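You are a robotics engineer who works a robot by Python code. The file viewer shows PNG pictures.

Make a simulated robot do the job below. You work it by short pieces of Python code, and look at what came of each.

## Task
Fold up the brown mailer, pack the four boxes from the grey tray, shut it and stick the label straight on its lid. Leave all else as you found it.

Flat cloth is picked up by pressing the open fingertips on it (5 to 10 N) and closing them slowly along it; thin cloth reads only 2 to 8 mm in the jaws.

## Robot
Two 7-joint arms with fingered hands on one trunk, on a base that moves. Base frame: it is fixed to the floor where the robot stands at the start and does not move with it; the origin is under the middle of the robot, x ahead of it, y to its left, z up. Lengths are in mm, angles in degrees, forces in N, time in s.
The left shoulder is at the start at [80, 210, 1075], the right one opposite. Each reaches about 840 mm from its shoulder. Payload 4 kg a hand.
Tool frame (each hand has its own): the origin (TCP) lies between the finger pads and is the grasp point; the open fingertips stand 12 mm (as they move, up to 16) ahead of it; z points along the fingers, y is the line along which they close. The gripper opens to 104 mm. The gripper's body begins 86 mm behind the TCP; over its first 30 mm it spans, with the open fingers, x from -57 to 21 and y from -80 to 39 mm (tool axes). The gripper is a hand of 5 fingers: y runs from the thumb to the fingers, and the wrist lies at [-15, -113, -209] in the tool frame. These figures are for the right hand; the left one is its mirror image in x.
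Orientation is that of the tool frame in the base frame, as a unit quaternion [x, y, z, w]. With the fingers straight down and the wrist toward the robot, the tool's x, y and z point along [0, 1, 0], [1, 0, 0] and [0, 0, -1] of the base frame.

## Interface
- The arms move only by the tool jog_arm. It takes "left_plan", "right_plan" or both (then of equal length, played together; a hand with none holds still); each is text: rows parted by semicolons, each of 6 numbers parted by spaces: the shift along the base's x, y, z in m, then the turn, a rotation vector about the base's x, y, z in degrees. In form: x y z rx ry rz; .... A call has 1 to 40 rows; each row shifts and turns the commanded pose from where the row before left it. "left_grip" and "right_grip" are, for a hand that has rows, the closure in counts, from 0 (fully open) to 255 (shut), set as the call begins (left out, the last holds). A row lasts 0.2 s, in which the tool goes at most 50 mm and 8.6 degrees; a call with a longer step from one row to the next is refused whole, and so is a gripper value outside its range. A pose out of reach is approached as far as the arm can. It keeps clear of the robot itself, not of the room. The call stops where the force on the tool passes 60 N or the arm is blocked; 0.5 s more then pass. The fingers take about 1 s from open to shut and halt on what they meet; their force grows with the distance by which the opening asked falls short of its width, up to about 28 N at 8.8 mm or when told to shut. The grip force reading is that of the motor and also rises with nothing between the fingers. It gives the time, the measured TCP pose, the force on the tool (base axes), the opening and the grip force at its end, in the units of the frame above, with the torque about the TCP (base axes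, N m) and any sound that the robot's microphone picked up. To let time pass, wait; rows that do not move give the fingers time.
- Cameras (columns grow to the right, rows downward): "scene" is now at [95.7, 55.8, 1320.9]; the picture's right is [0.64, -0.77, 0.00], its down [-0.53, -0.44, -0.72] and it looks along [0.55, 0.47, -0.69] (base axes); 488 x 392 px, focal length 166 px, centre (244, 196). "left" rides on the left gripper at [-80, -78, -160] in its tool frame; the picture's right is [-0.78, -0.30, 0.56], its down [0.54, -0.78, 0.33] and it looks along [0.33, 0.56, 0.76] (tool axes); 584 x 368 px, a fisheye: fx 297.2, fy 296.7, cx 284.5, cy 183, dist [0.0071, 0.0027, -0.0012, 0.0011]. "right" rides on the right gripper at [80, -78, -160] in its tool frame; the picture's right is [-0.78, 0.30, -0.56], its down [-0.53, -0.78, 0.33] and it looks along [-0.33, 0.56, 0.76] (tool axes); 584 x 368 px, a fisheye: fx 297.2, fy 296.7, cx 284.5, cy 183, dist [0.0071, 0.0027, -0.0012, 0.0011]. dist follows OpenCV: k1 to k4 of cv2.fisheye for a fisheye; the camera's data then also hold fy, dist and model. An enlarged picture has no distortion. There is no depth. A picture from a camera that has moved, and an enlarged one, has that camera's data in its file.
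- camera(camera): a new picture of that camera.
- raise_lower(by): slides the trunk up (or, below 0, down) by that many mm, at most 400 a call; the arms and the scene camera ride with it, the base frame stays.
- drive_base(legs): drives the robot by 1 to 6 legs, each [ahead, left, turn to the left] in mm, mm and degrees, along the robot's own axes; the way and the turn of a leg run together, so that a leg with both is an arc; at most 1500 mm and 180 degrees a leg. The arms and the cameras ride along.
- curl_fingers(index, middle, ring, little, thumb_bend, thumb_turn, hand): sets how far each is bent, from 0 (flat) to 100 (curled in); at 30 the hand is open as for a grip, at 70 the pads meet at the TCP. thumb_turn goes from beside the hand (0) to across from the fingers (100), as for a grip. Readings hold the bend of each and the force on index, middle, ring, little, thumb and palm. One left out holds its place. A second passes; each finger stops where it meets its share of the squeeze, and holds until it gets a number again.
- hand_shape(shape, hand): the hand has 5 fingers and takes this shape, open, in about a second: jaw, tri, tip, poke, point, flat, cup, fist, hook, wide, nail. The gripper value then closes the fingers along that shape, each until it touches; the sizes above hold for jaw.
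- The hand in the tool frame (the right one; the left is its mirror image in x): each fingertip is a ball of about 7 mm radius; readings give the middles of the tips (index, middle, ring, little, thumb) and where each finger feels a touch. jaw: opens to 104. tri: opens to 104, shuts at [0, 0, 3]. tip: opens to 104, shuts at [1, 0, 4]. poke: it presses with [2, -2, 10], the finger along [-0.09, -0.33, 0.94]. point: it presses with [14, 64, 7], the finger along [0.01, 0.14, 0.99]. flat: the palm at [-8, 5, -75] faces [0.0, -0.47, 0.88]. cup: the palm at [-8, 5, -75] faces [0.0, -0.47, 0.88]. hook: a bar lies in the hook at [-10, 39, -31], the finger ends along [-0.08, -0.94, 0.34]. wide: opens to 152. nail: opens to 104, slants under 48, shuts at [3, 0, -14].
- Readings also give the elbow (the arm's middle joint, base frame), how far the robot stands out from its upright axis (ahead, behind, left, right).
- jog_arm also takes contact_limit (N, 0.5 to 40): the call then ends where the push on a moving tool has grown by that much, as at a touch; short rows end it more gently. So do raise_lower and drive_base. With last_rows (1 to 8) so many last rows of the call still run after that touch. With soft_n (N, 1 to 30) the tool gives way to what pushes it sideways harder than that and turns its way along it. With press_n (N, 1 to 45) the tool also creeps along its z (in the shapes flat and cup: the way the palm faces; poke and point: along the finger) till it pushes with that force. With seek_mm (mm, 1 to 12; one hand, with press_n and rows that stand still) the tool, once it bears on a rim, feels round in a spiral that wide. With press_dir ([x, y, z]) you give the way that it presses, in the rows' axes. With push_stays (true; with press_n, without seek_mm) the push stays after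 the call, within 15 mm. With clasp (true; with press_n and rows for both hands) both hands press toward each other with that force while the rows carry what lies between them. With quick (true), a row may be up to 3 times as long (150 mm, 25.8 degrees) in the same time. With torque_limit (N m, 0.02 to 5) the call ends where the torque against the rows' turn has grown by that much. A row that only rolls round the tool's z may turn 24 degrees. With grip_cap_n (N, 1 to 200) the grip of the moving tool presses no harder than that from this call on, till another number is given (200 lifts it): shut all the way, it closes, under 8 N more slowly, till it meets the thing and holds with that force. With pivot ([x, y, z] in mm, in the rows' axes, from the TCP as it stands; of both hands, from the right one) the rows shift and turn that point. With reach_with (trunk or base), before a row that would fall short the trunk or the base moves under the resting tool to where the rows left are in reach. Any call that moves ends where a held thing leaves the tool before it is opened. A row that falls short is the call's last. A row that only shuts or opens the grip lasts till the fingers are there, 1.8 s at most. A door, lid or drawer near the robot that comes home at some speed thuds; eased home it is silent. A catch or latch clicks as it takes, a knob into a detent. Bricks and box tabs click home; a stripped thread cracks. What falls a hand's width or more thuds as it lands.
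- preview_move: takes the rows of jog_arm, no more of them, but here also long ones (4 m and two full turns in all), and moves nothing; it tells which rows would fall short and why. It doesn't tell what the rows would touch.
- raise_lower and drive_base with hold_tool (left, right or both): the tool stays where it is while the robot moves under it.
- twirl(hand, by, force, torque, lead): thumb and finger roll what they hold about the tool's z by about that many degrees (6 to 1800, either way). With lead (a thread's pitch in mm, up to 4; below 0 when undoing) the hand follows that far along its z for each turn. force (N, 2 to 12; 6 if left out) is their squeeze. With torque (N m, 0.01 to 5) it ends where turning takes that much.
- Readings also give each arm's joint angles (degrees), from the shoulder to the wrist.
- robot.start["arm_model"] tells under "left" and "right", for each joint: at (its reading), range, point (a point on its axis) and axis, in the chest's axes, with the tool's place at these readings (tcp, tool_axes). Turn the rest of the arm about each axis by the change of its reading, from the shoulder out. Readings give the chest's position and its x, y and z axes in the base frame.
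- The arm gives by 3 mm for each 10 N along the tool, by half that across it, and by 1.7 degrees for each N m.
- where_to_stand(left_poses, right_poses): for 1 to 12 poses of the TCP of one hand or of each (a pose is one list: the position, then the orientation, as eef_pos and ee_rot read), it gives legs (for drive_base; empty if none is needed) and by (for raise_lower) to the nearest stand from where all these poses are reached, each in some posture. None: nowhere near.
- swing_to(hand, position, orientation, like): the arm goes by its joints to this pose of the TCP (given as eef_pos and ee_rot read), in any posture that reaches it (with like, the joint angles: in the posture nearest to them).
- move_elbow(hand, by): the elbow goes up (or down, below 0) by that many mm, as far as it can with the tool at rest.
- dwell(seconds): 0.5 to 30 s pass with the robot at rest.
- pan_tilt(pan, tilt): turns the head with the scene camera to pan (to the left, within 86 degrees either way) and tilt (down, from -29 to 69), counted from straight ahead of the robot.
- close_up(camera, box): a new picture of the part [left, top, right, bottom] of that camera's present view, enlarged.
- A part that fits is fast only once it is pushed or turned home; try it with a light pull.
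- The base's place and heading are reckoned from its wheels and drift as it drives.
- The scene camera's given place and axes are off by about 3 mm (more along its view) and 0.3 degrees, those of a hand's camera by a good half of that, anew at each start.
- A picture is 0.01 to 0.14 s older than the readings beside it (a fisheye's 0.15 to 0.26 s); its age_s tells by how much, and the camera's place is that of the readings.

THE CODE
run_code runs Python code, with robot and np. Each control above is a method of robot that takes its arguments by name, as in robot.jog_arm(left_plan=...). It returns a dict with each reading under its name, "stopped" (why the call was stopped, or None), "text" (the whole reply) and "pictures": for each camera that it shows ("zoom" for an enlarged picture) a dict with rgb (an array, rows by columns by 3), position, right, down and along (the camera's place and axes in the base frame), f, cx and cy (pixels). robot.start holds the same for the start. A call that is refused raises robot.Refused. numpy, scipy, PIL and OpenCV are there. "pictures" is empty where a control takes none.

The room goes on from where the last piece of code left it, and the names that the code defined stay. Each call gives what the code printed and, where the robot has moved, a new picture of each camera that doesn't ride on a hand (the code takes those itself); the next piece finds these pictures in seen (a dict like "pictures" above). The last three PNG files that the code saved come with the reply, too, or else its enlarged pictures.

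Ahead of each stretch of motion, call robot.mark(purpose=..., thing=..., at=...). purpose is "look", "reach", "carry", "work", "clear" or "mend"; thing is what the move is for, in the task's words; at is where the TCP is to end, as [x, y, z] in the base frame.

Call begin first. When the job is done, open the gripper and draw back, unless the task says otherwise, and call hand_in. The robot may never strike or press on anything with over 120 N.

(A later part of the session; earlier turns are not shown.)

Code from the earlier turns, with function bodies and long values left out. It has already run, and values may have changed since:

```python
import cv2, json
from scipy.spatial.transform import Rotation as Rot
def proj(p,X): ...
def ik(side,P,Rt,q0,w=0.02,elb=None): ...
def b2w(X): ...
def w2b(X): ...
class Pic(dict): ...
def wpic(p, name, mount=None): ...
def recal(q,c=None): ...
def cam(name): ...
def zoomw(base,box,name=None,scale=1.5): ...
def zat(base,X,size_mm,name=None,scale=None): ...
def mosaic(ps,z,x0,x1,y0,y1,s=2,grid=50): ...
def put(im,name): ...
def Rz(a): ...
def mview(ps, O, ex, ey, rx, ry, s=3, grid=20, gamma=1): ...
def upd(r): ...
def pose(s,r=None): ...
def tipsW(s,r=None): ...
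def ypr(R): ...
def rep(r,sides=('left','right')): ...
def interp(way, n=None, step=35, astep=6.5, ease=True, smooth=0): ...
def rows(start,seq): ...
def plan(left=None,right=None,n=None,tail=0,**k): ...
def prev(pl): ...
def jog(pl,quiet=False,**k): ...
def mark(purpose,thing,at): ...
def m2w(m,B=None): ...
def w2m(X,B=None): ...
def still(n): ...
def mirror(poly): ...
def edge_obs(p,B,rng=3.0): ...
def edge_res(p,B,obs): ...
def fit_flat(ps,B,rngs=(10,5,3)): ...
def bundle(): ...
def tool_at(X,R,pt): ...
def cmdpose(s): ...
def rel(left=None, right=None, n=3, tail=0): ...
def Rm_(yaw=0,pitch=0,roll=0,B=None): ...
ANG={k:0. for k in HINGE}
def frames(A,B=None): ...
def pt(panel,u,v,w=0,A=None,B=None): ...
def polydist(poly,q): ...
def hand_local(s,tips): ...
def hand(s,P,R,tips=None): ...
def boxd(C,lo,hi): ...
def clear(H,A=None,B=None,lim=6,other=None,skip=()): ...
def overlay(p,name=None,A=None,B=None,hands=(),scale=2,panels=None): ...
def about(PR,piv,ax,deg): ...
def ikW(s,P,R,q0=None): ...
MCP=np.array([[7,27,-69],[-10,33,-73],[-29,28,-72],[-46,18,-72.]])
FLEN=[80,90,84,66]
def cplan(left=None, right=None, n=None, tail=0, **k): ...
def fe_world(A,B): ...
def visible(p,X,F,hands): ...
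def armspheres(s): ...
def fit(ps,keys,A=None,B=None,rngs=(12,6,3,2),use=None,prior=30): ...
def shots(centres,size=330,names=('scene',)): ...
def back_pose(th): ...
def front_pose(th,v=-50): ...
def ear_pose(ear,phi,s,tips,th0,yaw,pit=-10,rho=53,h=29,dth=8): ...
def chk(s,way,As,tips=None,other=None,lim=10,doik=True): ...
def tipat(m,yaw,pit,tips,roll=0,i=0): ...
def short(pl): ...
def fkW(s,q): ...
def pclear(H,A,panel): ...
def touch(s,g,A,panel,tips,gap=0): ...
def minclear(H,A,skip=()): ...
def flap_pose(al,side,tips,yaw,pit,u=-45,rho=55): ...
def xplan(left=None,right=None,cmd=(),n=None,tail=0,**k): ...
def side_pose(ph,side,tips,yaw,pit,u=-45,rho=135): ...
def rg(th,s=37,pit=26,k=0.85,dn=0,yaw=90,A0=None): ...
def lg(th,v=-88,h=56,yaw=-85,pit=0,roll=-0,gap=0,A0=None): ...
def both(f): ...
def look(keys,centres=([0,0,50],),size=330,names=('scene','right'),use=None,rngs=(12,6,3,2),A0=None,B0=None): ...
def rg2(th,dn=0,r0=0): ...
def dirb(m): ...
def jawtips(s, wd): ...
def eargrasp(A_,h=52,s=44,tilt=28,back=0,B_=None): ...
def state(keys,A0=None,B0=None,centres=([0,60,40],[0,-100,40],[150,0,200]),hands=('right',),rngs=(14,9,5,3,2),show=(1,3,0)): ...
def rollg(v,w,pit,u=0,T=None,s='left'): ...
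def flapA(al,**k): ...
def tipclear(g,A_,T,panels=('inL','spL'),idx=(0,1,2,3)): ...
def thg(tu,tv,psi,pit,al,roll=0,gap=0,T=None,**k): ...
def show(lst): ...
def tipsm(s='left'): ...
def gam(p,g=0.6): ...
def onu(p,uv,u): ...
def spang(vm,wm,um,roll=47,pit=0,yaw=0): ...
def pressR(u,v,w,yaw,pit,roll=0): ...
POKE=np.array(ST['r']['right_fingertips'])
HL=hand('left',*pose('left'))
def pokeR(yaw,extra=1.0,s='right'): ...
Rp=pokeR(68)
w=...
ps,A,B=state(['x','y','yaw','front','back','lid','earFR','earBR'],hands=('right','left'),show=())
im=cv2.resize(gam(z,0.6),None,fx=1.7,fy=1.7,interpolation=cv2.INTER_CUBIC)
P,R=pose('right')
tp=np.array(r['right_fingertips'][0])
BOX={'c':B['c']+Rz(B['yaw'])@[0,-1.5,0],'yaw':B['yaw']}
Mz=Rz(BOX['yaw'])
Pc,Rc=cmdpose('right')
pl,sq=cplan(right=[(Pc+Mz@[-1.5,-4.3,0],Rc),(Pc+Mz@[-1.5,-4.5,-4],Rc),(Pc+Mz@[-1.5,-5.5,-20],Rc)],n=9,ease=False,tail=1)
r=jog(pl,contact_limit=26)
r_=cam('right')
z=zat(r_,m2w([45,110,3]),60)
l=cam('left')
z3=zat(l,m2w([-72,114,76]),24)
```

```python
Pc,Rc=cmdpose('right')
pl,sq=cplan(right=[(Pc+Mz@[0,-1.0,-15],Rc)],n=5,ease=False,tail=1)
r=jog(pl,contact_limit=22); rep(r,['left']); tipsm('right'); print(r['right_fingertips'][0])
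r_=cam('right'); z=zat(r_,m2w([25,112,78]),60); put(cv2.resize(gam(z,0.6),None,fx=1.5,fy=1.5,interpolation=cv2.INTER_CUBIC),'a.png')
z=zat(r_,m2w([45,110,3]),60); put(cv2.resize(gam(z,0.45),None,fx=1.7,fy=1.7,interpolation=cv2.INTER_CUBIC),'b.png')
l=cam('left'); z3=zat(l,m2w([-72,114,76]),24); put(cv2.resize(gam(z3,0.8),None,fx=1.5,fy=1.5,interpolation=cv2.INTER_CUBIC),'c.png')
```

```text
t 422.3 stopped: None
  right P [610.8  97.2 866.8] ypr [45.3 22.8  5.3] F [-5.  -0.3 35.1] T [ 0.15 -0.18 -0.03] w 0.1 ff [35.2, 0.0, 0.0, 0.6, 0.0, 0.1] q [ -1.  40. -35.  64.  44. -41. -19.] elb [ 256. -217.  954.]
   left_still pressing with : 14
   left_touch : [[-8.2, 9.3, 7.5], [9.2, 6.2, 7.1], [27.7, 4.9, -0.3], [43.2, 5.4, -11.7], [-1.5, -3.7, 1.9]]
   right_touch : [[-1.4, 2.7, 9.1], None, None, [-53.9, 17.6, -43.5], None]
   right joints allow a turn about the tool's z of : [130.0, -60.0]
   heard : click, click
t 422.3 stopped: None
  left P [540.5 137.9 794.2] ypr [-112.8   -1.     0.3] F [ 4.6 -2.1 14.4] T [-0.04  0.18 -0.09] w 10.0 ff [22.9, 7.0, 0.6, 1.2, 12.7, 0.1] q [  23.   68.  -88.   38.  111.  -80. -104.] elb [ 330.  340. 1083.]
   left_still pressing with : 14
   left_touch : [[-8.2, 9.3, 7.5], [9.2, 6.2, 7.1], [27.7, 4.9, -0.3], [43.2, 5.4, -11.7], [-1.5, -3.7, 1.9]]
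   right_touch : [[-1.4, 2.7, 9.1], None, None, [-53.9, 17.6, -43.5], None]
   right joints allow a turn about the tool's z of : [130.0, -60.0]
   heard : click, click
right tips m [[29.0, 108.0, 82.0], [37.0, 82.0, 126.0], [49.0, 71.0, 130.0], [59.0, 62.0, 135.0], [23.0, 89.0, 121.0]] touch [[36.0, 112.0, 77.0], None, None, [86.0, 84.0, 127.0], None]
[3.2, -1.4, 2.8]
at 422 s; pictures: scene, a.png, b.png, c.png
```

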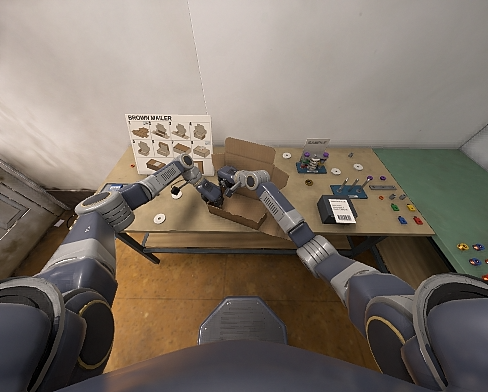

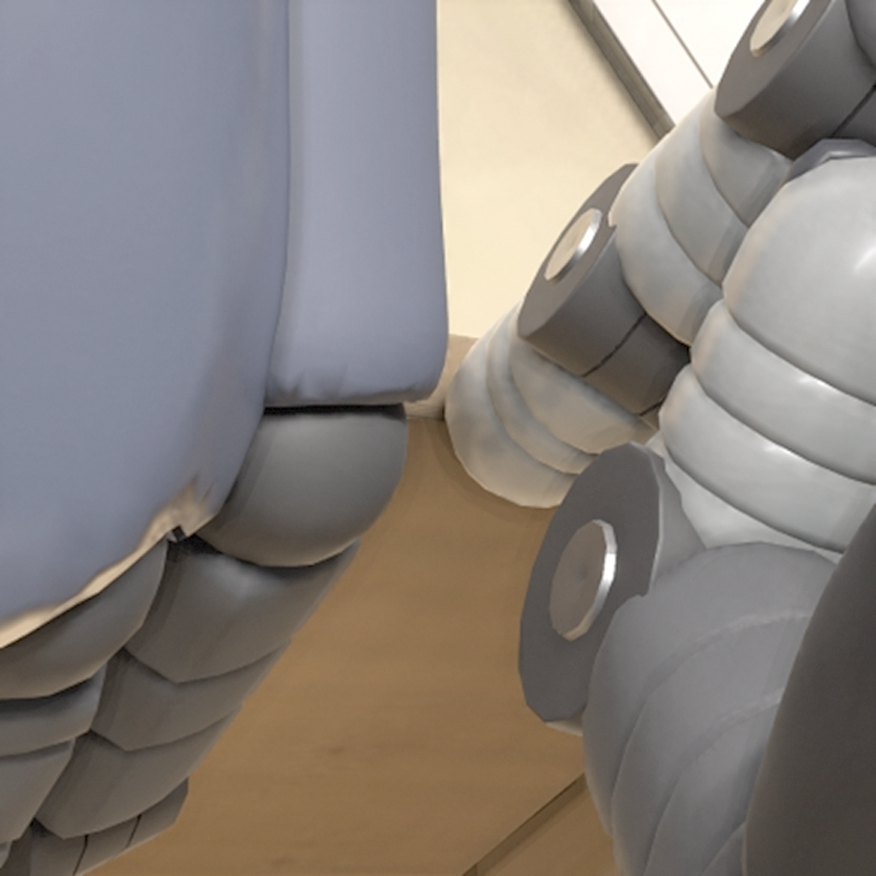

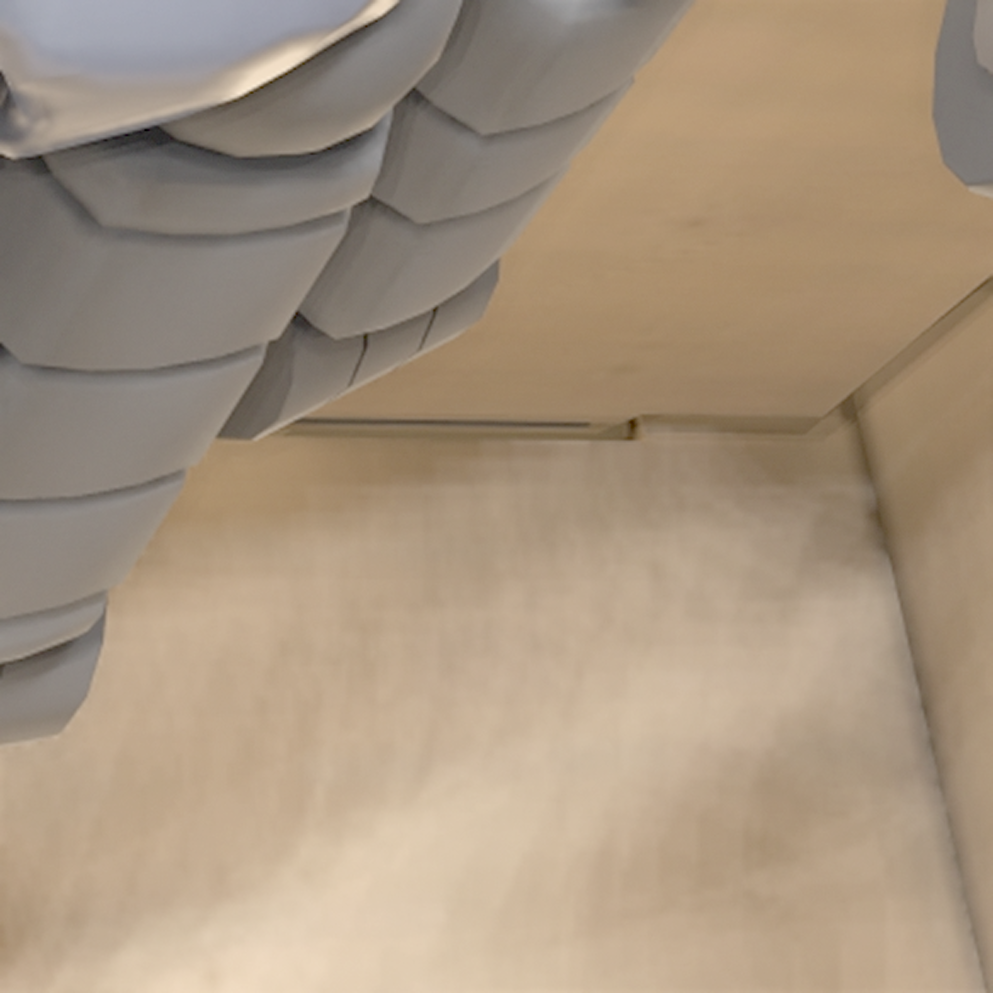

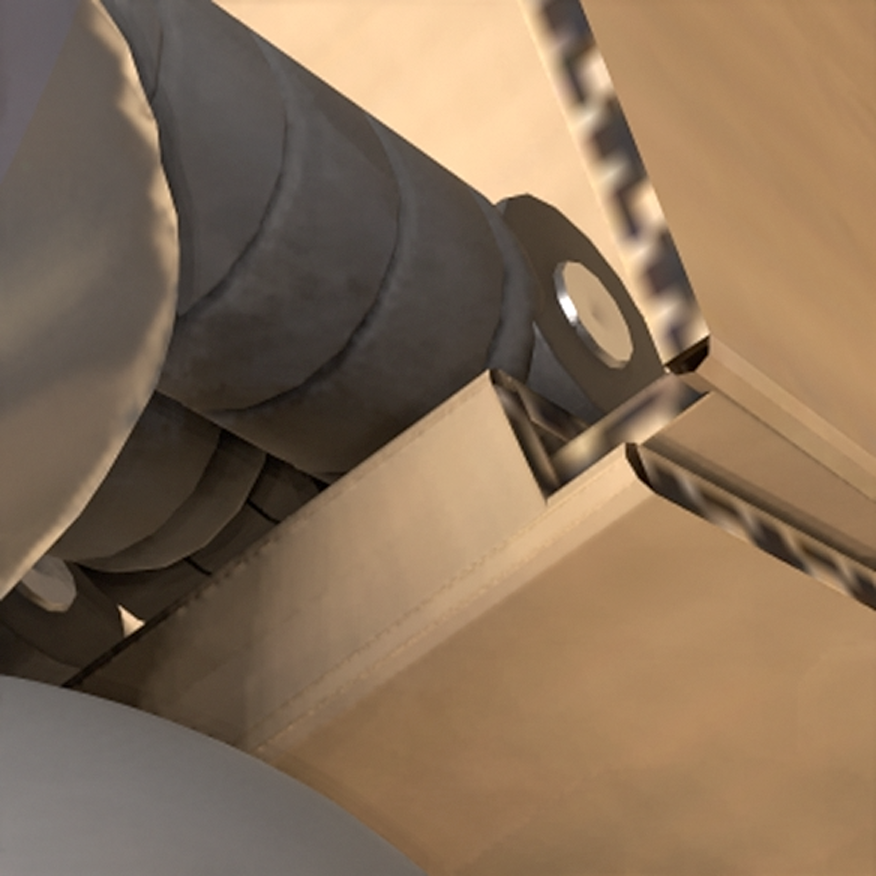

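```python
ANG.update(spL=86,inL=93,outL=91,earBR=52,earFR=76)
def earpt(th,s=45,w=62,off=8.5):
    t=np.radians(th); return np.array([79.5-s*np.sin(t)+off*np.cos(t),-114.7-s*np.cos(t)-off*np.sin(t),w])
Pc,Rc=cmdpose('right'); P,R=pose('right')
Re=Rm_(30,22,0)
w=[tool_at(m2w([30,107,96]),Rc,POKE[0]),tool_at(m2w([22,60,108]),Rm_(58,21,3),POKE[0]),tool_at(m2w([28,-110,112]),Re,POKE[0]),tool_at(m2w(earpt(42,w=98)),Re,POKE[0]),tool_at(m2w(earpt(40,w=66)),Re,POKE[0])]
pl,sq=cplan(right=w,smooth=1,step=38)
for i,g in enumerate(sq['right']): print(i,np.round(w2m(g[0]+g[1]@POKE[0])),clear(hand('right',*g,tips=POKE),other=HL,lim=8))
print(short(pl))
for th in (52,70,90,110,125,138):
    g=tool_at(m2w(earpt(th)),Re,POKE[0]); print(th,np.round(earpt(th)),clear(hand('right',*g,tips=POKE),{**ANG,'earBR':th},other=HL,lim=8))
```

```text
0 [ 30. 107.  64.] lid:palm -1; earBL:index -3; outL:index -3; spL:index -8; inL:index -7; other:thumb 6;
1 [ 30. 107.  87.] lid:palm 2; outL:index_tip 8; spL:index_tip 4; inL:index_tip 4; other:index_tip 13;
2 [ 29. 101. 101.] lid:palm 8; other:index_tip 14;
3 [ 23.  68. 107.] other:index_tip 26;
4 [ 20.  37. 109.] 
5 [ 17.   2. 110.] 
6 [ 16. -34. 111.] 
7 [ 18. -70. 112.] 
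8 [  25. -103.  112.] 
9 [  44. -138.  108.] 
10 [  56. -154.   95.] dustR:ring 4;
11 [  57. -155.   74.] dustR:middle 1;
12 [  57. -155.   66.] dustR:middle 0;
every row is in reach
52 [  49. -149.   62.] dustR:middle 7; earBR:index -0;
70 [  40. -138.   62.] earBR:index -1;
90 [  34. -123.   62.] earBR:index -3;
110 [  34. -107.   62.] earBR:index -3;
125 [ 38. -96.  62.] earBR:index -3;
138 [ 43. -87.  62.] earBR:index -3;
at 422 s; pictures: scene
```

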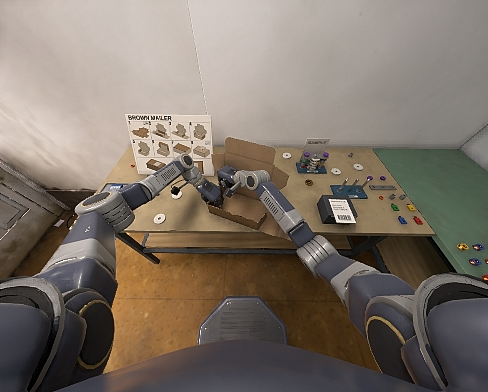

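```python
Re=Rm_(22,22,0)
Pc,Rc=cmdpose('right')
e0=lambda th,**k: tool_at(m2w(earpt(th,s=50,**{'w':60,**k})),Re,POKE[0])
w=[tool_at(m2w([30,107,96]),Rc,POKE[0]),tool_at(m2w([22,60,108]),Rm_(58,21,3),POKE[0]),tool_at(m2w([26,-112,110]),Re,POKE[0]),e0(42,w=97),e0(41,w=62)]
pl,sq=cplan(right=w,smooth=1,step=38)
mark('reach','back right ear of the mailer',w[-1][0])
r=jog(pl); tipsm('right'); rep(r,['left'])
pl,sq=plan(right=[e0(t) for t in (52,65,80,95,110,123,135)],smooth=1,step=15)
mark('work','back right ear of the mailer',e0(135)[0])
r=jog(pl); tipsm('right')
ps,A,B=state(['x','y','yaw','front','back','lid','earFR','earBR'],A0={**ANG,'earBR':135,'lid':-1},hands=('right','left'),show=(1,3,0))
```

```text
t 426.1 stopped: None
  right P [ 528.5 -156.7  846. ] ypr [-1.  21.4  0.5] F [-0.3 -0.2  0. ] T [-0.02 -0.04 -0.02] w 0.1 ff [0.0, 0.1, 0.0, 0.1, 0.0, 0.0] q [ 15.   1. -24. 105. -10. -49.  13.] elb [  68. -212.  896.]
   left_still pressing with : 14
   left_touch : [[-7.5, 7.5, 7.2], [8.9, 5.8, 5.9], [27.8, 4.7, 0.4], [42.9, 5.0, -12.4], [-1.1, -3.5, 2.3]]
   right joints allow a turn about the tool's z of : [200.0, -240.0]
right tips m [[56.0, -156.0, 61.0], [39.0, -176.0, 107.0], [40.0, -192.0, 112.0], [41.0, -206.0, 117.0], [35.0, -161.0, 101.0]] touch []
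t 426.1 stopped: None
  left P [540.8 137.9 794.1] ypr [-113.    -0.8   -0.2] F [-2.5 -0.8 15.2] T [-0.11  0.17 -0.07] w 10.4 ff [20.9, 6.8, 1.4, 1.2, 12.0, 0.0] q [  23.   68.  -88.   39.  111.  -80. -104.] elb [ 325.  339. 1080.]
   left_still pressing with : 14
   left_touch : [[-7.5, 7.5, 7.2], [8.9, 5.8, 5.9], [27.8, 4.7, 0.4], [42.9, 5.0, -12.4], [-1.1, -3.5, 2.3]]
   right joints allow a turn about the tool's z of : [200.0, -240.0]
t 428.2 stopped: None
  right P [538.8 -84.5 846.4] ypr [-0.4 22.3 -0. ] F [-0.1 -1.8  0.5] T [-0.01  0.   -0.01] w 0.1 ff [0.7, 0.1, 0.0, 0.0, 0.0, 0.1] q [  6.   7. -31. 100. -24. -53.  32.] elb [  98. -223.  898.]
   left_still pressing with : 14
   left_touch : [[-7.1, 7.9, 8.3], [8.9, 5.5, 5.7], [28.0, 4.9, -0.5], [43.2, 3.7, -12.1], [-0.6, -3.9, 2.3]]
   right_touch : [[5.0, 8.3, 3.9], None, None, None, None]
   right joints allow a turn about the tool's z of : [170.0, -230.0]
right tips m [[37.0, -86.0, 61.0], [20.0, -106.0, 107.0], [21.0, -122.0, 112.0], [22.0, -135.0, 117.0], [16.0, -91.0, 101.0]] touch [[43.0, -81.0, 64.0], None, None, None, None]
fit: c [542.   13.1 782. ] yaw -21.63 {'front': 87.1, 'back': 84.8, 'lid': -0.7, 'earFR': 78.5, 'earBR': 130.7} med 0.50 {'front': 58, 'tuck': 40, 'dustL': 16, 'earFL': 6, 'earBL': 14, 'outL': 19, 'inL': 35, 'base': 27, 'dustR': 49, 'earFR': 29, 'earBR': 43, 'outR': 12, 'inR': 29}
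L base:index_tip 2; earFL:middle_tip 0; earBL:little_tip 5; outL:thumb_tip -3; spL:palm 4; inL:middle_tip -4; table:index_tip 3; | R earBR:index 1;
at 428 s; pictures: scene, a.png, b.png, c.png
```

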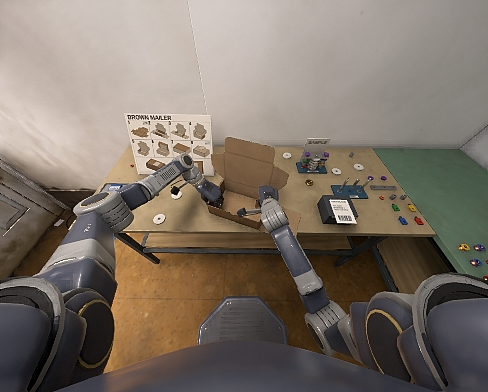

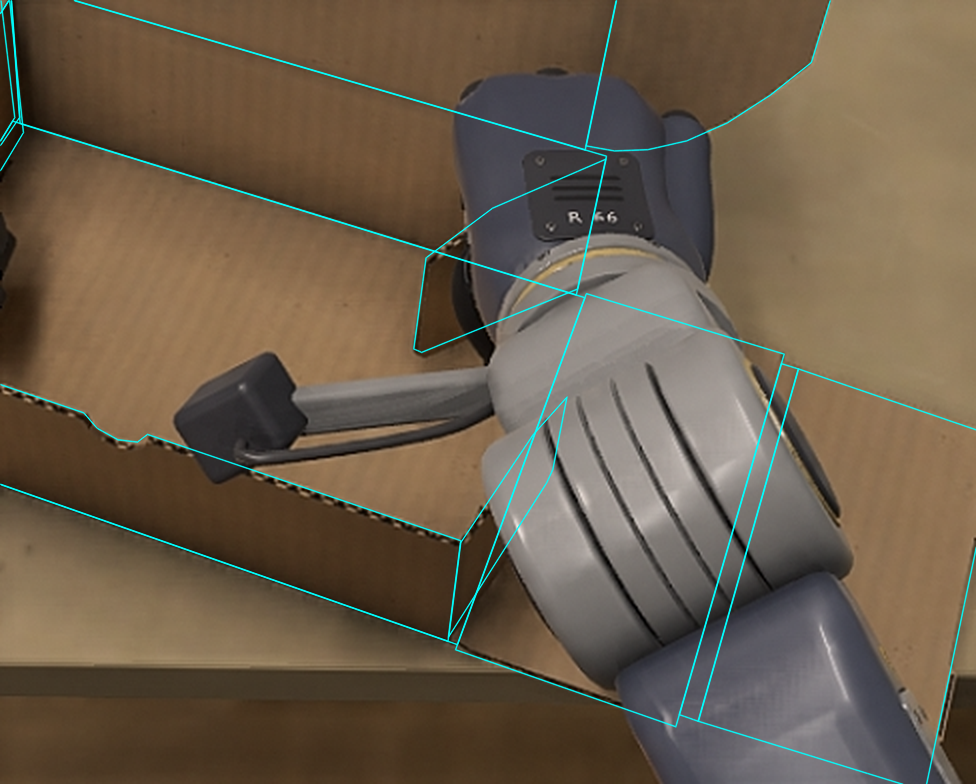

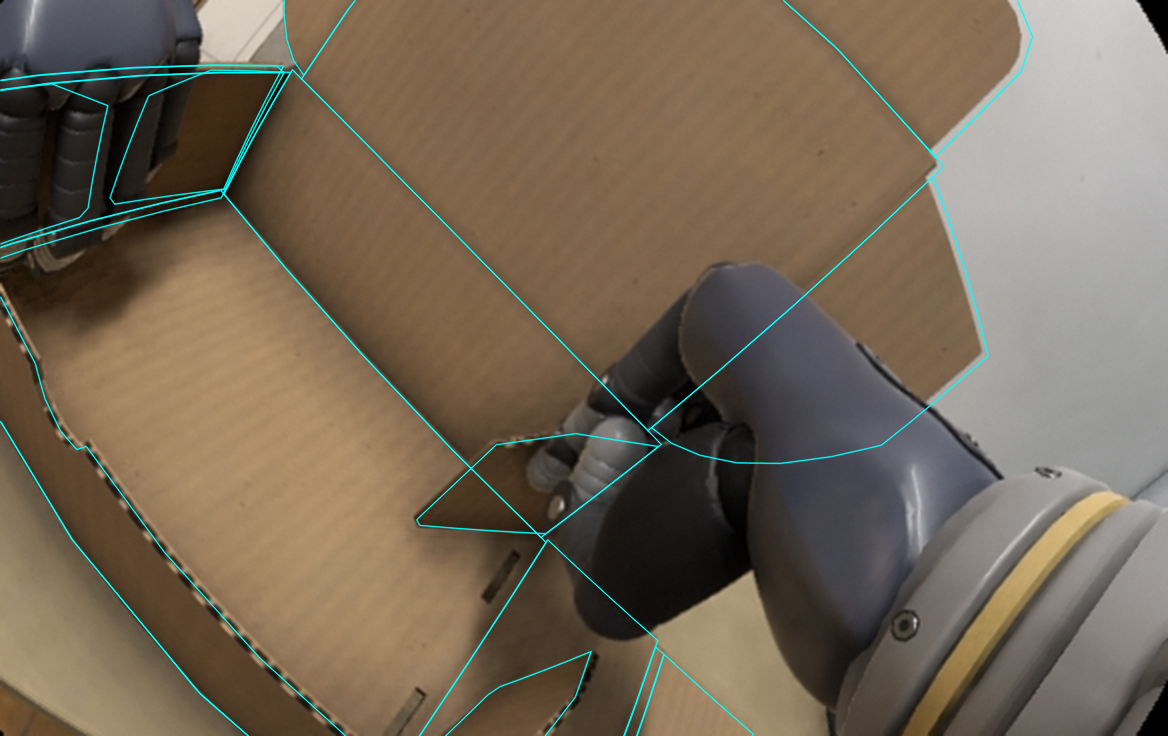

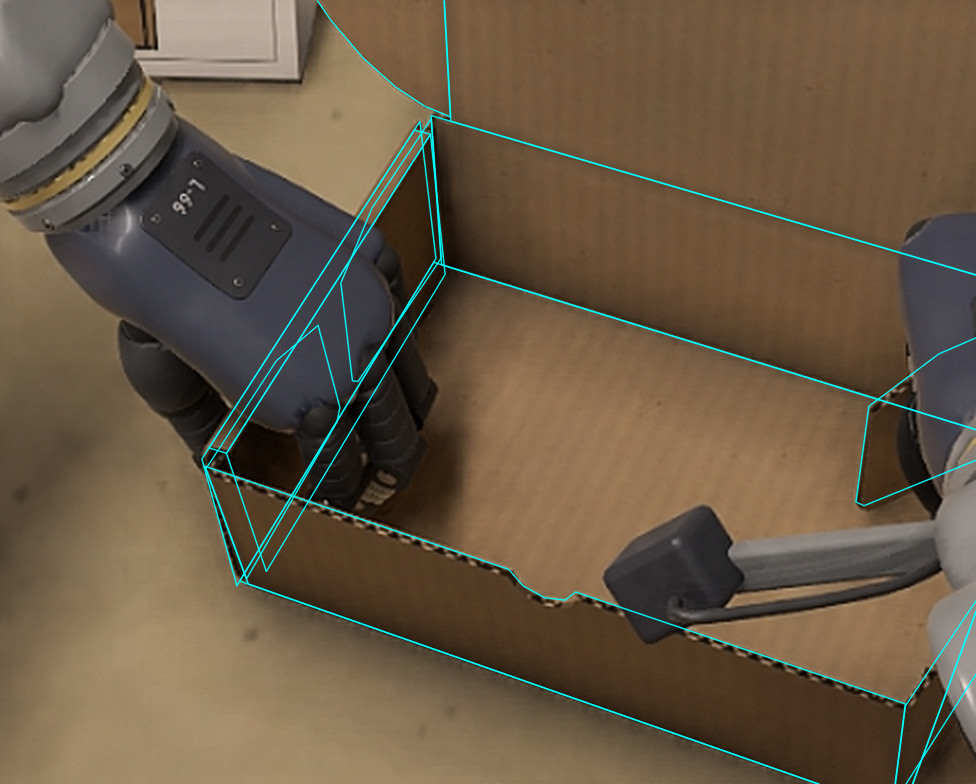

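```python
BOX=B; ANG.update(A); ANG.update(earBR=74,spL=86,inL=93); Mz=Rz(BOX['yaw'])
TF=np.array([[11.2,92.8,-19.9],[-10.5,106,-19.9],[-33,98,-23.7],[-53.5,75,-35],[-0.7,-58.7,2.1]])
def liftg(ph,u,rho,yaw,pit,off=8.2):
    A_={**ANG,'outR':max(ph,0)}
    X=pt('outR',u,-(118+rho),-off,{**ANG,'outR':ph})
    return tool_at(X,Rm_(yaw,pit,0),TF[1]),A_
for yw in (40,50,60,70):
  for pit in (15,24):
    g,A_=liftg(0,-52,135,yw,pit,off=20)
    q,e,er,el=ikW('right',*g)
    print(yw,pit,np.round(g[0]),np.round(q),round(e,1),round(er,1),np.round(el),clear(hand('right',*g,tips=TF),A_,lim=14))
# left anchor
TLo=jawtips('left',76)
for pit in (-2,-5,-8):
    gL=tool_at(m2w([-35,37,7.3]),Rm_(-90,pit,0),TLo[1])
    print(pit,np.round([w2m(gL[0]+gL[1]@t) for t in TLo]).tolist(),clear(hand('left',*gL,tips=TLo),lim=12),np.round(ikW('left',*gL)[0]))
```

```text
40 15 [ 305. -224.  715.] [ -9. -40.  20. 106.  64. -31. -66.] 0.0 0.0 [-127. -237.  978.] inR:middle 1; table:middle_tip 9;
40 24 [ 313. -221.  700.] [-48. -50.  21.  98.  33.  10. -11.] 0.0 0.0 [ -88. -388. 1019.] inR:middle 6; table:middle_tip 9;
50 15 [ 310. -240.  715.] [ -2. -32.  27. 103.  68. -52. -80.] 0.0 0.0 [ -94. -207.  949.] inR:middle 1; table:ring_tip 6;
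50 24 [ 317. -236.  700.] [ -4. -32.  28.  94.  87. -50. -98.] 0.0 0.0 [ -94. -213.  949.] inR:middle 5; table:ring_tip 6;
60 15 [ 318. -255.  715.] [ -7. -24.  38.  97.  68. -68. -87.] 0.0 0.0 [ -57. -215.  927.] inR:middle 2; table:ring_tip 2;
60 24 [ 324. -250.  700.] [ -12.  -25.   42.   88.   84.  -65. -100.] 0.0 0.0 [ -60. -227.  929.] inR:middle 6; table:ring_tip 2;
70 15 [ 328. -269.  715.] [ -5. -11.  46.  91.  60. -86. -96.] 0.0 0.0 [   5. -203.  904.] inR:middle 3; table:ring_tip -2;
70 24 [ 334. -262.  700.] [ -21.  -15.   59.   81.   75.  -81. -103.] 0.0 0.0 [  -7. -226.  908.] inR:middle 7; table:ring_tip -2;
-2 [[-52.0, 38.0, 7.0], [-35.0, 37.0, 7.0], [-18.0, 36.0, 11.0], [-3.0, 37.0, 28.0], [-46.0, 128.0, 12.0]] base:middle_tip -0; earFL:thumb -0; outL:thumb -3; spL:thumb -3; inL:thumb 2; table:middle_tip 2; [ 22.  61. -72.  45.  93. -83. -95.]
-5 [[-52.0, 38.0, 8.0], [-35.0, 37.0, 7.0], [-18.0, 36.0, 11.0], [-3.0, 36.0, 28.0], [-46.0, 127.0, 17.0]] base:middle_tip -0; earFL:thumb -2; outL:thumb -4; spL:thumb -4; inL:thumb 1; table:middle_tip 2; [ 22.  62. -74.  48.  91. -82. -92.]
-8 [[-52.0, 38.0, 8.0], [-35.0, 37.0, 7.0], [-18.0, 36.0, 11.0], [-3.0, 35.0, 28.0], [-46.0, 127.0, 22.0]] base:middle_tip -0; earFL:thumb -2; outL:thumb -5; spL:thumb -5; inL:thumb -0; table:middle_tip 2; [ 22.  62. -76.  51.  90. -81. -89.]
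at 428 s; pictures: none, as the robot has not moved
```

```python
TLo=jawtips('left',56)
gL=tool_at(m2w([-35,55,10]),Rm_(-90,-1,0),TLo[1])
print(np.round([w2m(gL[0]+gL[1]@t) for t in TLo]).tolist(),clear(hand('left',*gL,tips=TLo),lim=12))
gH,_=liftg(0,-50,133,45,22,off=27)
P,R=pose('right')
wR=[tool_at(m2w([26,-100,92]),R,POKE[0]),tool_at(m2w([-30,-165,108]),Rm_(30,22,0),POKE[0]),(np.array([335,-215,830.]),Rm_(42,22,0)),gH]
PL,RL=pose('left')
wL=[(PL+[0,0,4],RL),(0.5*(PL+gL[0])+[0,0,4],gL[1]),gL]
n=len(interp([pose('right')]+wR,step=38))
sR=interp([pose('right')]+wR,n=n,smooth=1); sL=interp([cmdpose('left')]+wL,n=9,smooth=1); sL=[cmdpose('left')]*2+sL; sL+= [sL[-1]]*(n-len(sL))
pl={'left_plan':rows(cmdpose('left'),sL),'right_plan':rows(pose('right'),sR)}
for i,g in enumerate(sR): print(i,np.round(g[0]),clear(hand('right',*g,tips=POKE),lim=15),'| L',np.round(w2m(sL[i][0])))
print(short(pl))
print([l for l in robot.preview_move(**pl)['text'].split('\n')][:8])
```

```text
[[-52.0, 56.0, 10.0], [-35.0, 55.0, 10.0], [-18.0, 54.0, 14.0], [-3.0, 55.0, 29.0], [-46.0, 126.0, 13.0]] base:middle_tip 3; earFL:thumb_tip 2; outL:thumb_tip -1; spL:thumb 2; inL:thumb_tip 7; table:middle_tip 4;
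0 [538. -85. 853.]  | L [-47. 118.   4.]
1 [533. -89. 871.]  | L [-47. 118.   4.]
2 [518. -99. 883.]  | L [-47. 118.   5.]
3 [ 485. -115.  890.]  | L [-47. 118.  10.]
4 [ 453. -132.  893.]  | L [-47. 117.  14.]
5 [ 422. -152.  888.]  | L [-47. 116.  16.]
6 [ 391. -174.  877.]  | L [-47. 110.  18.]
7 [ 362. -195.  860.]  | L [-46. 103.  19.]
8 [ 342. -210.  841.]  | L [-46.  97.  18.]
9 [ 331. -217.  820.]  | L [-46.  92.  18.]
10 [ 324. -222.  792.]  | L [-46.  90.  17.]
11 [ 319. -226.  757.]  | L [-46.  90.  17.]
12 [ 316. -228.  724.]  | L [-46.  90.  17.]
13 [ 316. -228.  703.]  | L [-46.  90.  17.]
14 [ 315. -228.  696.]  | L [-46.  90.  17.]
every row is in reach
['every row is in reach', 'left fingertips at the last pose, as now bent (base frame): [[480.0, 578.0, 796.0], [496.0, 580.0, 796.0], [513.0, 581.0, 799.0], [528.0, 583.0, 811.0], [482.0, 597.0, 798.0]]', 'right fingertips at the last pose, as now bent (base frame): [[435.0, 188.0, 692.0], [428.0, 164.0, 737.0], [436.0, 150.0, 744.0], [443.0, 138.0, 749.0], [418.0, 176.0, 732.0]]']
at 428 s; pictures: scene
```

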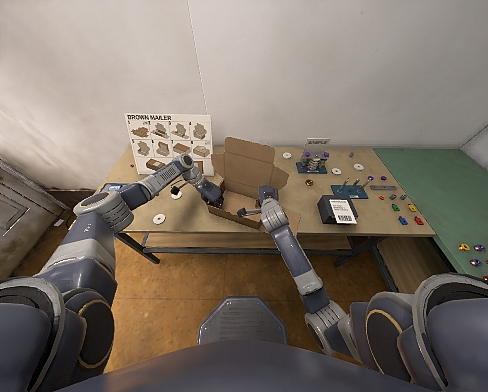

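```python
P,R=pose('right'); PL,RL=pose('left')
mark('reach','right side flap of the mailer',gH[0])
pl,sq=xplan(left=[(PL+[0,0,1.5],RL)],right=[wR[0],tool_at(m2w([15,-115,104]),R,POKE[0])],cmd=('left',),n=4,smooth=1)
r=jog(pl)
wR2=wR[1:]; n=len(interp([pose('right')]+wR2,step=38))
c0=cmdpose('left')
sR=interp([pose('right')]+wR2,n=n,smooth=1); sL=interp([c0,(c0[0]+[0,0,4],RL),(0.5*(PL+gL[0])+[0,0,4],gL[1]),gL],n=8,smooth=1); sL=[c0]+sL; sL+= [sL[-1]]*(n-len(sL))
pl={'left_plan':rows(c0,sL),'right_plan':rows(pose('right'),sR)}
r=jog(pl,left_grip=117,grip_cap_n=200); tipsm('left')
r=jog({'left_plan':still(5)},press_n=15,press_dir=[0,0,-1],push_stays=True); tipsm('left')
r=upd(robot.hand_shape(shape='jaw',hand='right')) if False else r
ps,A,B=state(['x','y','yaw','front','back','lid','earFR','earBR'],hands=('left',),show=(1,3,0))
```

```text
t 430.0 stopped: None
  left P [540.9 138.3 795.7] ypr [-111.1   -4.    -0.3] F [-0.   1.1  0.1] T [-0.05  0.13 -0.07] w 9.1 ff [11.2, 4.4, 1.4, 0.3, 10.5, 0.1] q [ 25.  68. -89.  44. 108. -78. -98.] elb [ 323.  347. 1084.]
  right P [ 515.5 -102.   886.4] ypr [-0.5 22.2 -0.1] F [-0.2  0.8  0.3] T [ 0.03 -0.    0.02] w 0.1 ff [0.0, 0.1, 0.0, 0.0, 0.0, 0.1] q [  8.   5. -30. 110. -21. -60.  25.] elb [  84. -219.  895.]
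   left_touch : [[-7.6, 7.7, 6.7], [9.0, 5.6, 5.8], [27.6, 4.9, 1.0], [43.1, 4.0, -11.4], [-1.2, -4.0, 2.8]]
   left joints allow a turn about the tool's z of : [50.0, -260.0]
   right joints allow a turn about the tool's z of : [190.0, -250.0]
t 433.1 stopped: None
  left P [532.8 112.1 800.1] ypr [-110.5   -3.1   -0.1] F [0.  0.3 0. ] T [ 0.01  0.02 -0.03] w 56.1 ff [0.1, 0.0, 0.0, 0.0, 0.2, 0.0] q [ 25.  68. -89.  48. 107. -76. -94.] elb [ 323.  343. 1082.]
  right P [ 313.  -229.5  698.5] ypr [23.1 21.8  0.1] F [-0.7 -0.2  0. ] T [-0.01 -0.03 -0.01] w 0.1 ff [0.2, 0.1, 0.0, 0.0, 0.1, 0.0] q [ 12. -32.  19.  97.  79. -50. -95.] elb [ -91. -169.  951.]
   left joints allow a turn about the tool's z of : [60.0, -260.0]
   right joints allow a turn about the tool's z of : [10.0, -120.0]
left tips m [[-51.0, 54.0, 13.0], [-34.0, 54.0, 12.0], [-15.0, 54.0, 17.0], [-1.0, 52.0, 29.0], [-46.0, 125.0, 17.0]] touch []
t 434.6 stopped: None
  left P [530.5 112.6 796.1] ypr [-110.4   -2.3    0.2] F [-1.8  2.6 15.4] T [-0.43  0.12 -0.06] w 56.5 ff [5.4, 7.0, 0.0, 0.0, 3.2, 0.1] q [ 24.  67. -88.  46. 107. -76. -95.] elb [ 324.  342. 1078.]
   left_mean force : [-1.15, 1.08, 11.87]
   left_still pressing with : 15
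   left_touch : [[-9.6, 36.5, 10.4], [7.8, 33.8, 12.2], None, None, [-5.1, -29.5, -60.7]]
   right_mean force : [-0.04, 0.11, -0.23]
   left joints allow a turn about the tool's z of : [50.0, -250.0]
left tips m [[-53.0, 54.0, 9.0], [-36.0, 54.0, 9.0], [-18.0, 54.0, 13.0], [-4.0, 52.0, 25.0], [-48.0, 125.0, 13.0]] touch [[-56.0, 52.0, 2.0], [-39.0, 55.0, 1.0], None, None, [-53.0, 115.0, 76.0]]
fit: c [545.6  10.6 782. ] yaw -19.90 {'front': 86.2, 'back': 86.4, 'lid': -1.8, 'earFR': 74.6, 'earBR': 68.8} med 0.50 {'front': 74, 'tuck': 34, 'dustL': 15, 'earFL': 5, 'earBL': 9, 'outL': 20, 'inL': 13, 'base': 42, 'dustR': 47, 'earFR': 47, 'earBR': 44, 'outR': 25, 'inR': 30}
L base:middle_tip 2; earFL:thumb_tip 4; outL:thumb_tip 1; spL:thumb 3; inL:thumb_tip 8; table:middle_tip 3; | R
at 435 s; pictures: scene, a.png, b.png, c.png
```

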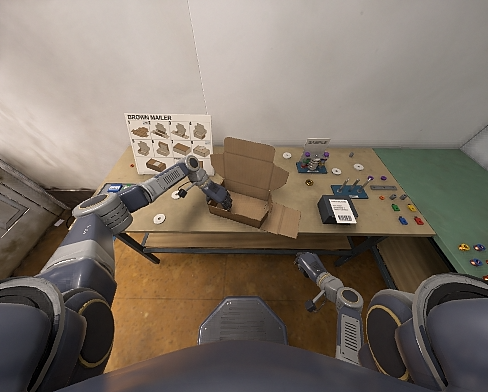

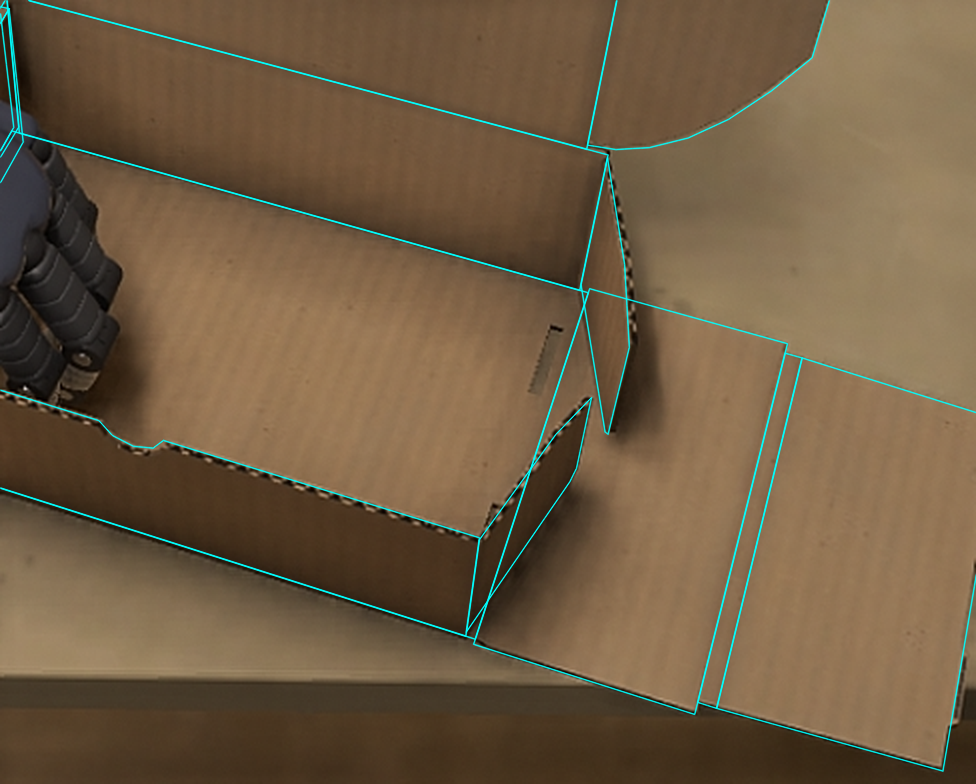

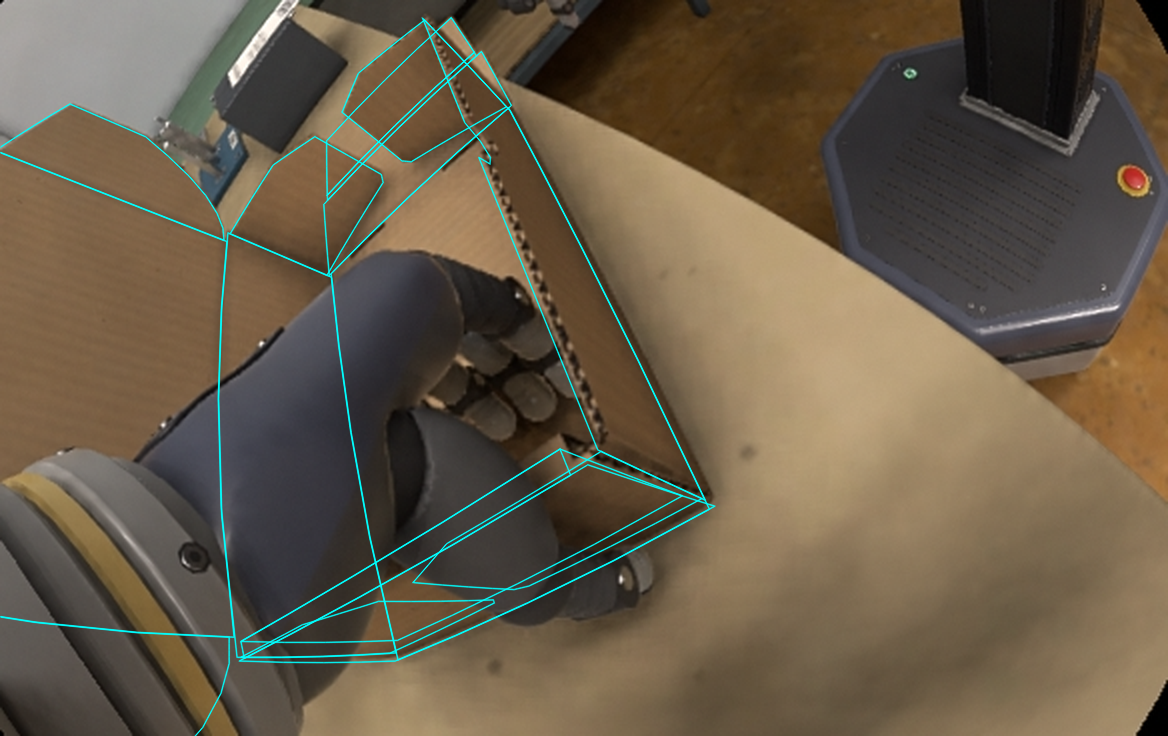

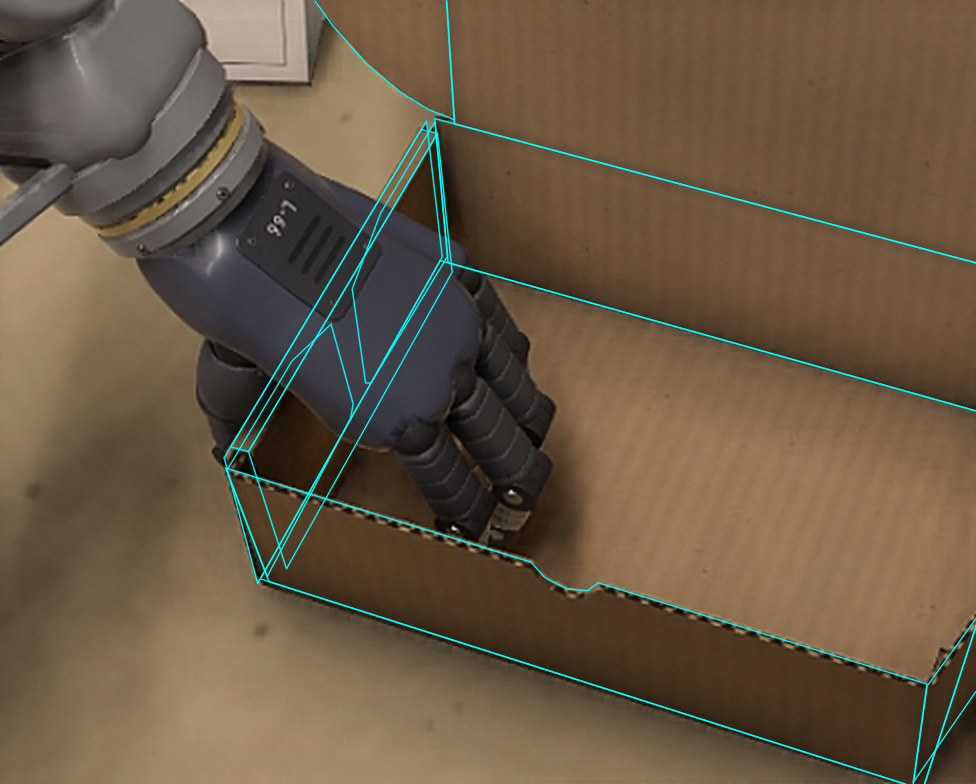

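```python
BOX=B; ANG.update(A)
c0=cmdpose('left'); d=np.array([-17.,0,0])
mark('carry','brown mailer',pose('left')[0]+d)
pl,sq=cplan(left=[(c0[0]+d,c0[1])],n=4,tail=1)
r=jog(pl,press_n=15,press_dir=[0,0,-1],push_stays=True)
BOX={'c':BOX['c']+d,'yaw':BOX['yaw']}
mark('reach','right side flap of the mailer',pose('right')[0])
r=upd(robot.hand_shape(shape='jaw',hand='right'))
r=upd(robot.curl_fingers(hand='right',index=0,middle=0,ring=0,little=0,thumb_bend=40,thumb_turn=100)); rep(r); print(r['right_fingertips'])
ps,A,B=state(['x','y','yaw','front','back','lid','earFR','earBR'],hands=('left',),centres=([0,60,40],[0,-170,20],[150,0,200]),show=(1,))
BOX=B; ANG.update(A); Mz=Rz(BOX['yaw']); tipsm('right'); tipsm('left')
r_=cam('right'); overlay(r_,'b.png')
```

```text
t 436.1 stopped: None
  left P [518.  112.  795.9] ypr [-110.    -2.1    0.2] F [ 6.3  0.2 14.6] T [-0.45  0.18  0.1 ] w 57.7 ff [5.0, 8.0, 0.0, 0.0, 2.2, 0.0] q [ 28.  66. -89.  52. 106. -75. -92.] elb [ 312.  355. 1072.]
   left_still pressing with : 15
   left_touch : [[-10.8, 39.3, 10.7], [7.5, 34.4, 12.5], None, None, [-5.8, -28.6, -60.6]]
   left joints allow a turn about the tool's z of : [80.0, -250.0]
t 438.3 stopped: None
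  left P [516.6 111.6 795.5] ypr [-110.1   -1.8    0.2] F [ 3.1 -0.3 14.1] T [-0.55  0.25  0.07] w 56.4 ff [8.4, 4.8, 0.0, 0.0, 2.5, 0.0] q [ 28.  66. -89.  52. 106. -75. -92.] elb [ 311.  356. 1072.]
  right P [ 313.4 -228.5  698.2] ypr [23.  21.7  0.2] F [-0.2  0.3  0.2] T [ 0.01 -0.02 -0.03] w 114.4 ff [0.0, 0.0, 0.0, 0.0, 0.0, 0.1] q [ 12. -32.  19.  97.  79. -50. -95.] elb [ -91. -169.  951.]
   left_mean force : [3.52, 1.61, 14.39]
   left_still pressing with : 15
   left_touch : [[-10.2, 38.6, 11.9], [9.4, 34.1, 12.5], None, None, [-4.3, -30.0, -60.3]]
   right_mean force : [0.09, 0.09, 0.04]
[[10.6, 75.8, -5.8], [-10.9, 100.2, -15.5], [-33.1, 97.8, -23.4], [-53.1, 74.6, -35.4], [0.1, -52.5, 1.9]]
fit: c [535.6   9.7 782. ] yaw -18.90 {'front': 86.3, 'back': 86.0, 'lid': -1.5, 'earFR': 75.2, 'earBR': 68.6} med 0.54 {'front': 66, 'tuck': 34, 'dustL': 15, 'earFL': 4, 'earBL': 9, 'outL': 20, 'inL': 10, 'base': 44, 'dustR': 42, 'earFR': 48, 'earBR': 46, 'outR': 25, 'inR': 41}
L base:index_tip 1; front:index_tip 11; earFL:thumb_tip 2; outL:thumb_tip -1; spL:thumb 1; inL:thumb_tip 7; table:index_tip 2; | R inR:middle 10; table:ring_tip 7;
right tips m [[-89.0, -244.0, -50.0], [-61.0, -247.0, -32.0], [-50.0, -267.0, -26.0], [-56.0, -300.0, -24.0], [-169.0, -329.0, -105.0]] touch []
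left tips m [[-58.0, 54.0, 8.0], [-41.0, 55.0, 9.0], [-23.0, 54.0, 13.0], [-9.0, 52.0, 25.0], [-51.0, 126.0, 11.0]] touch [[-62.0, 52.0, 0.0], [-42.0, 56.0, -0.0], None, None, [-55.0, 118.0, 75.0]]
at 438 s; pictures: scene, a.png, b.png
```

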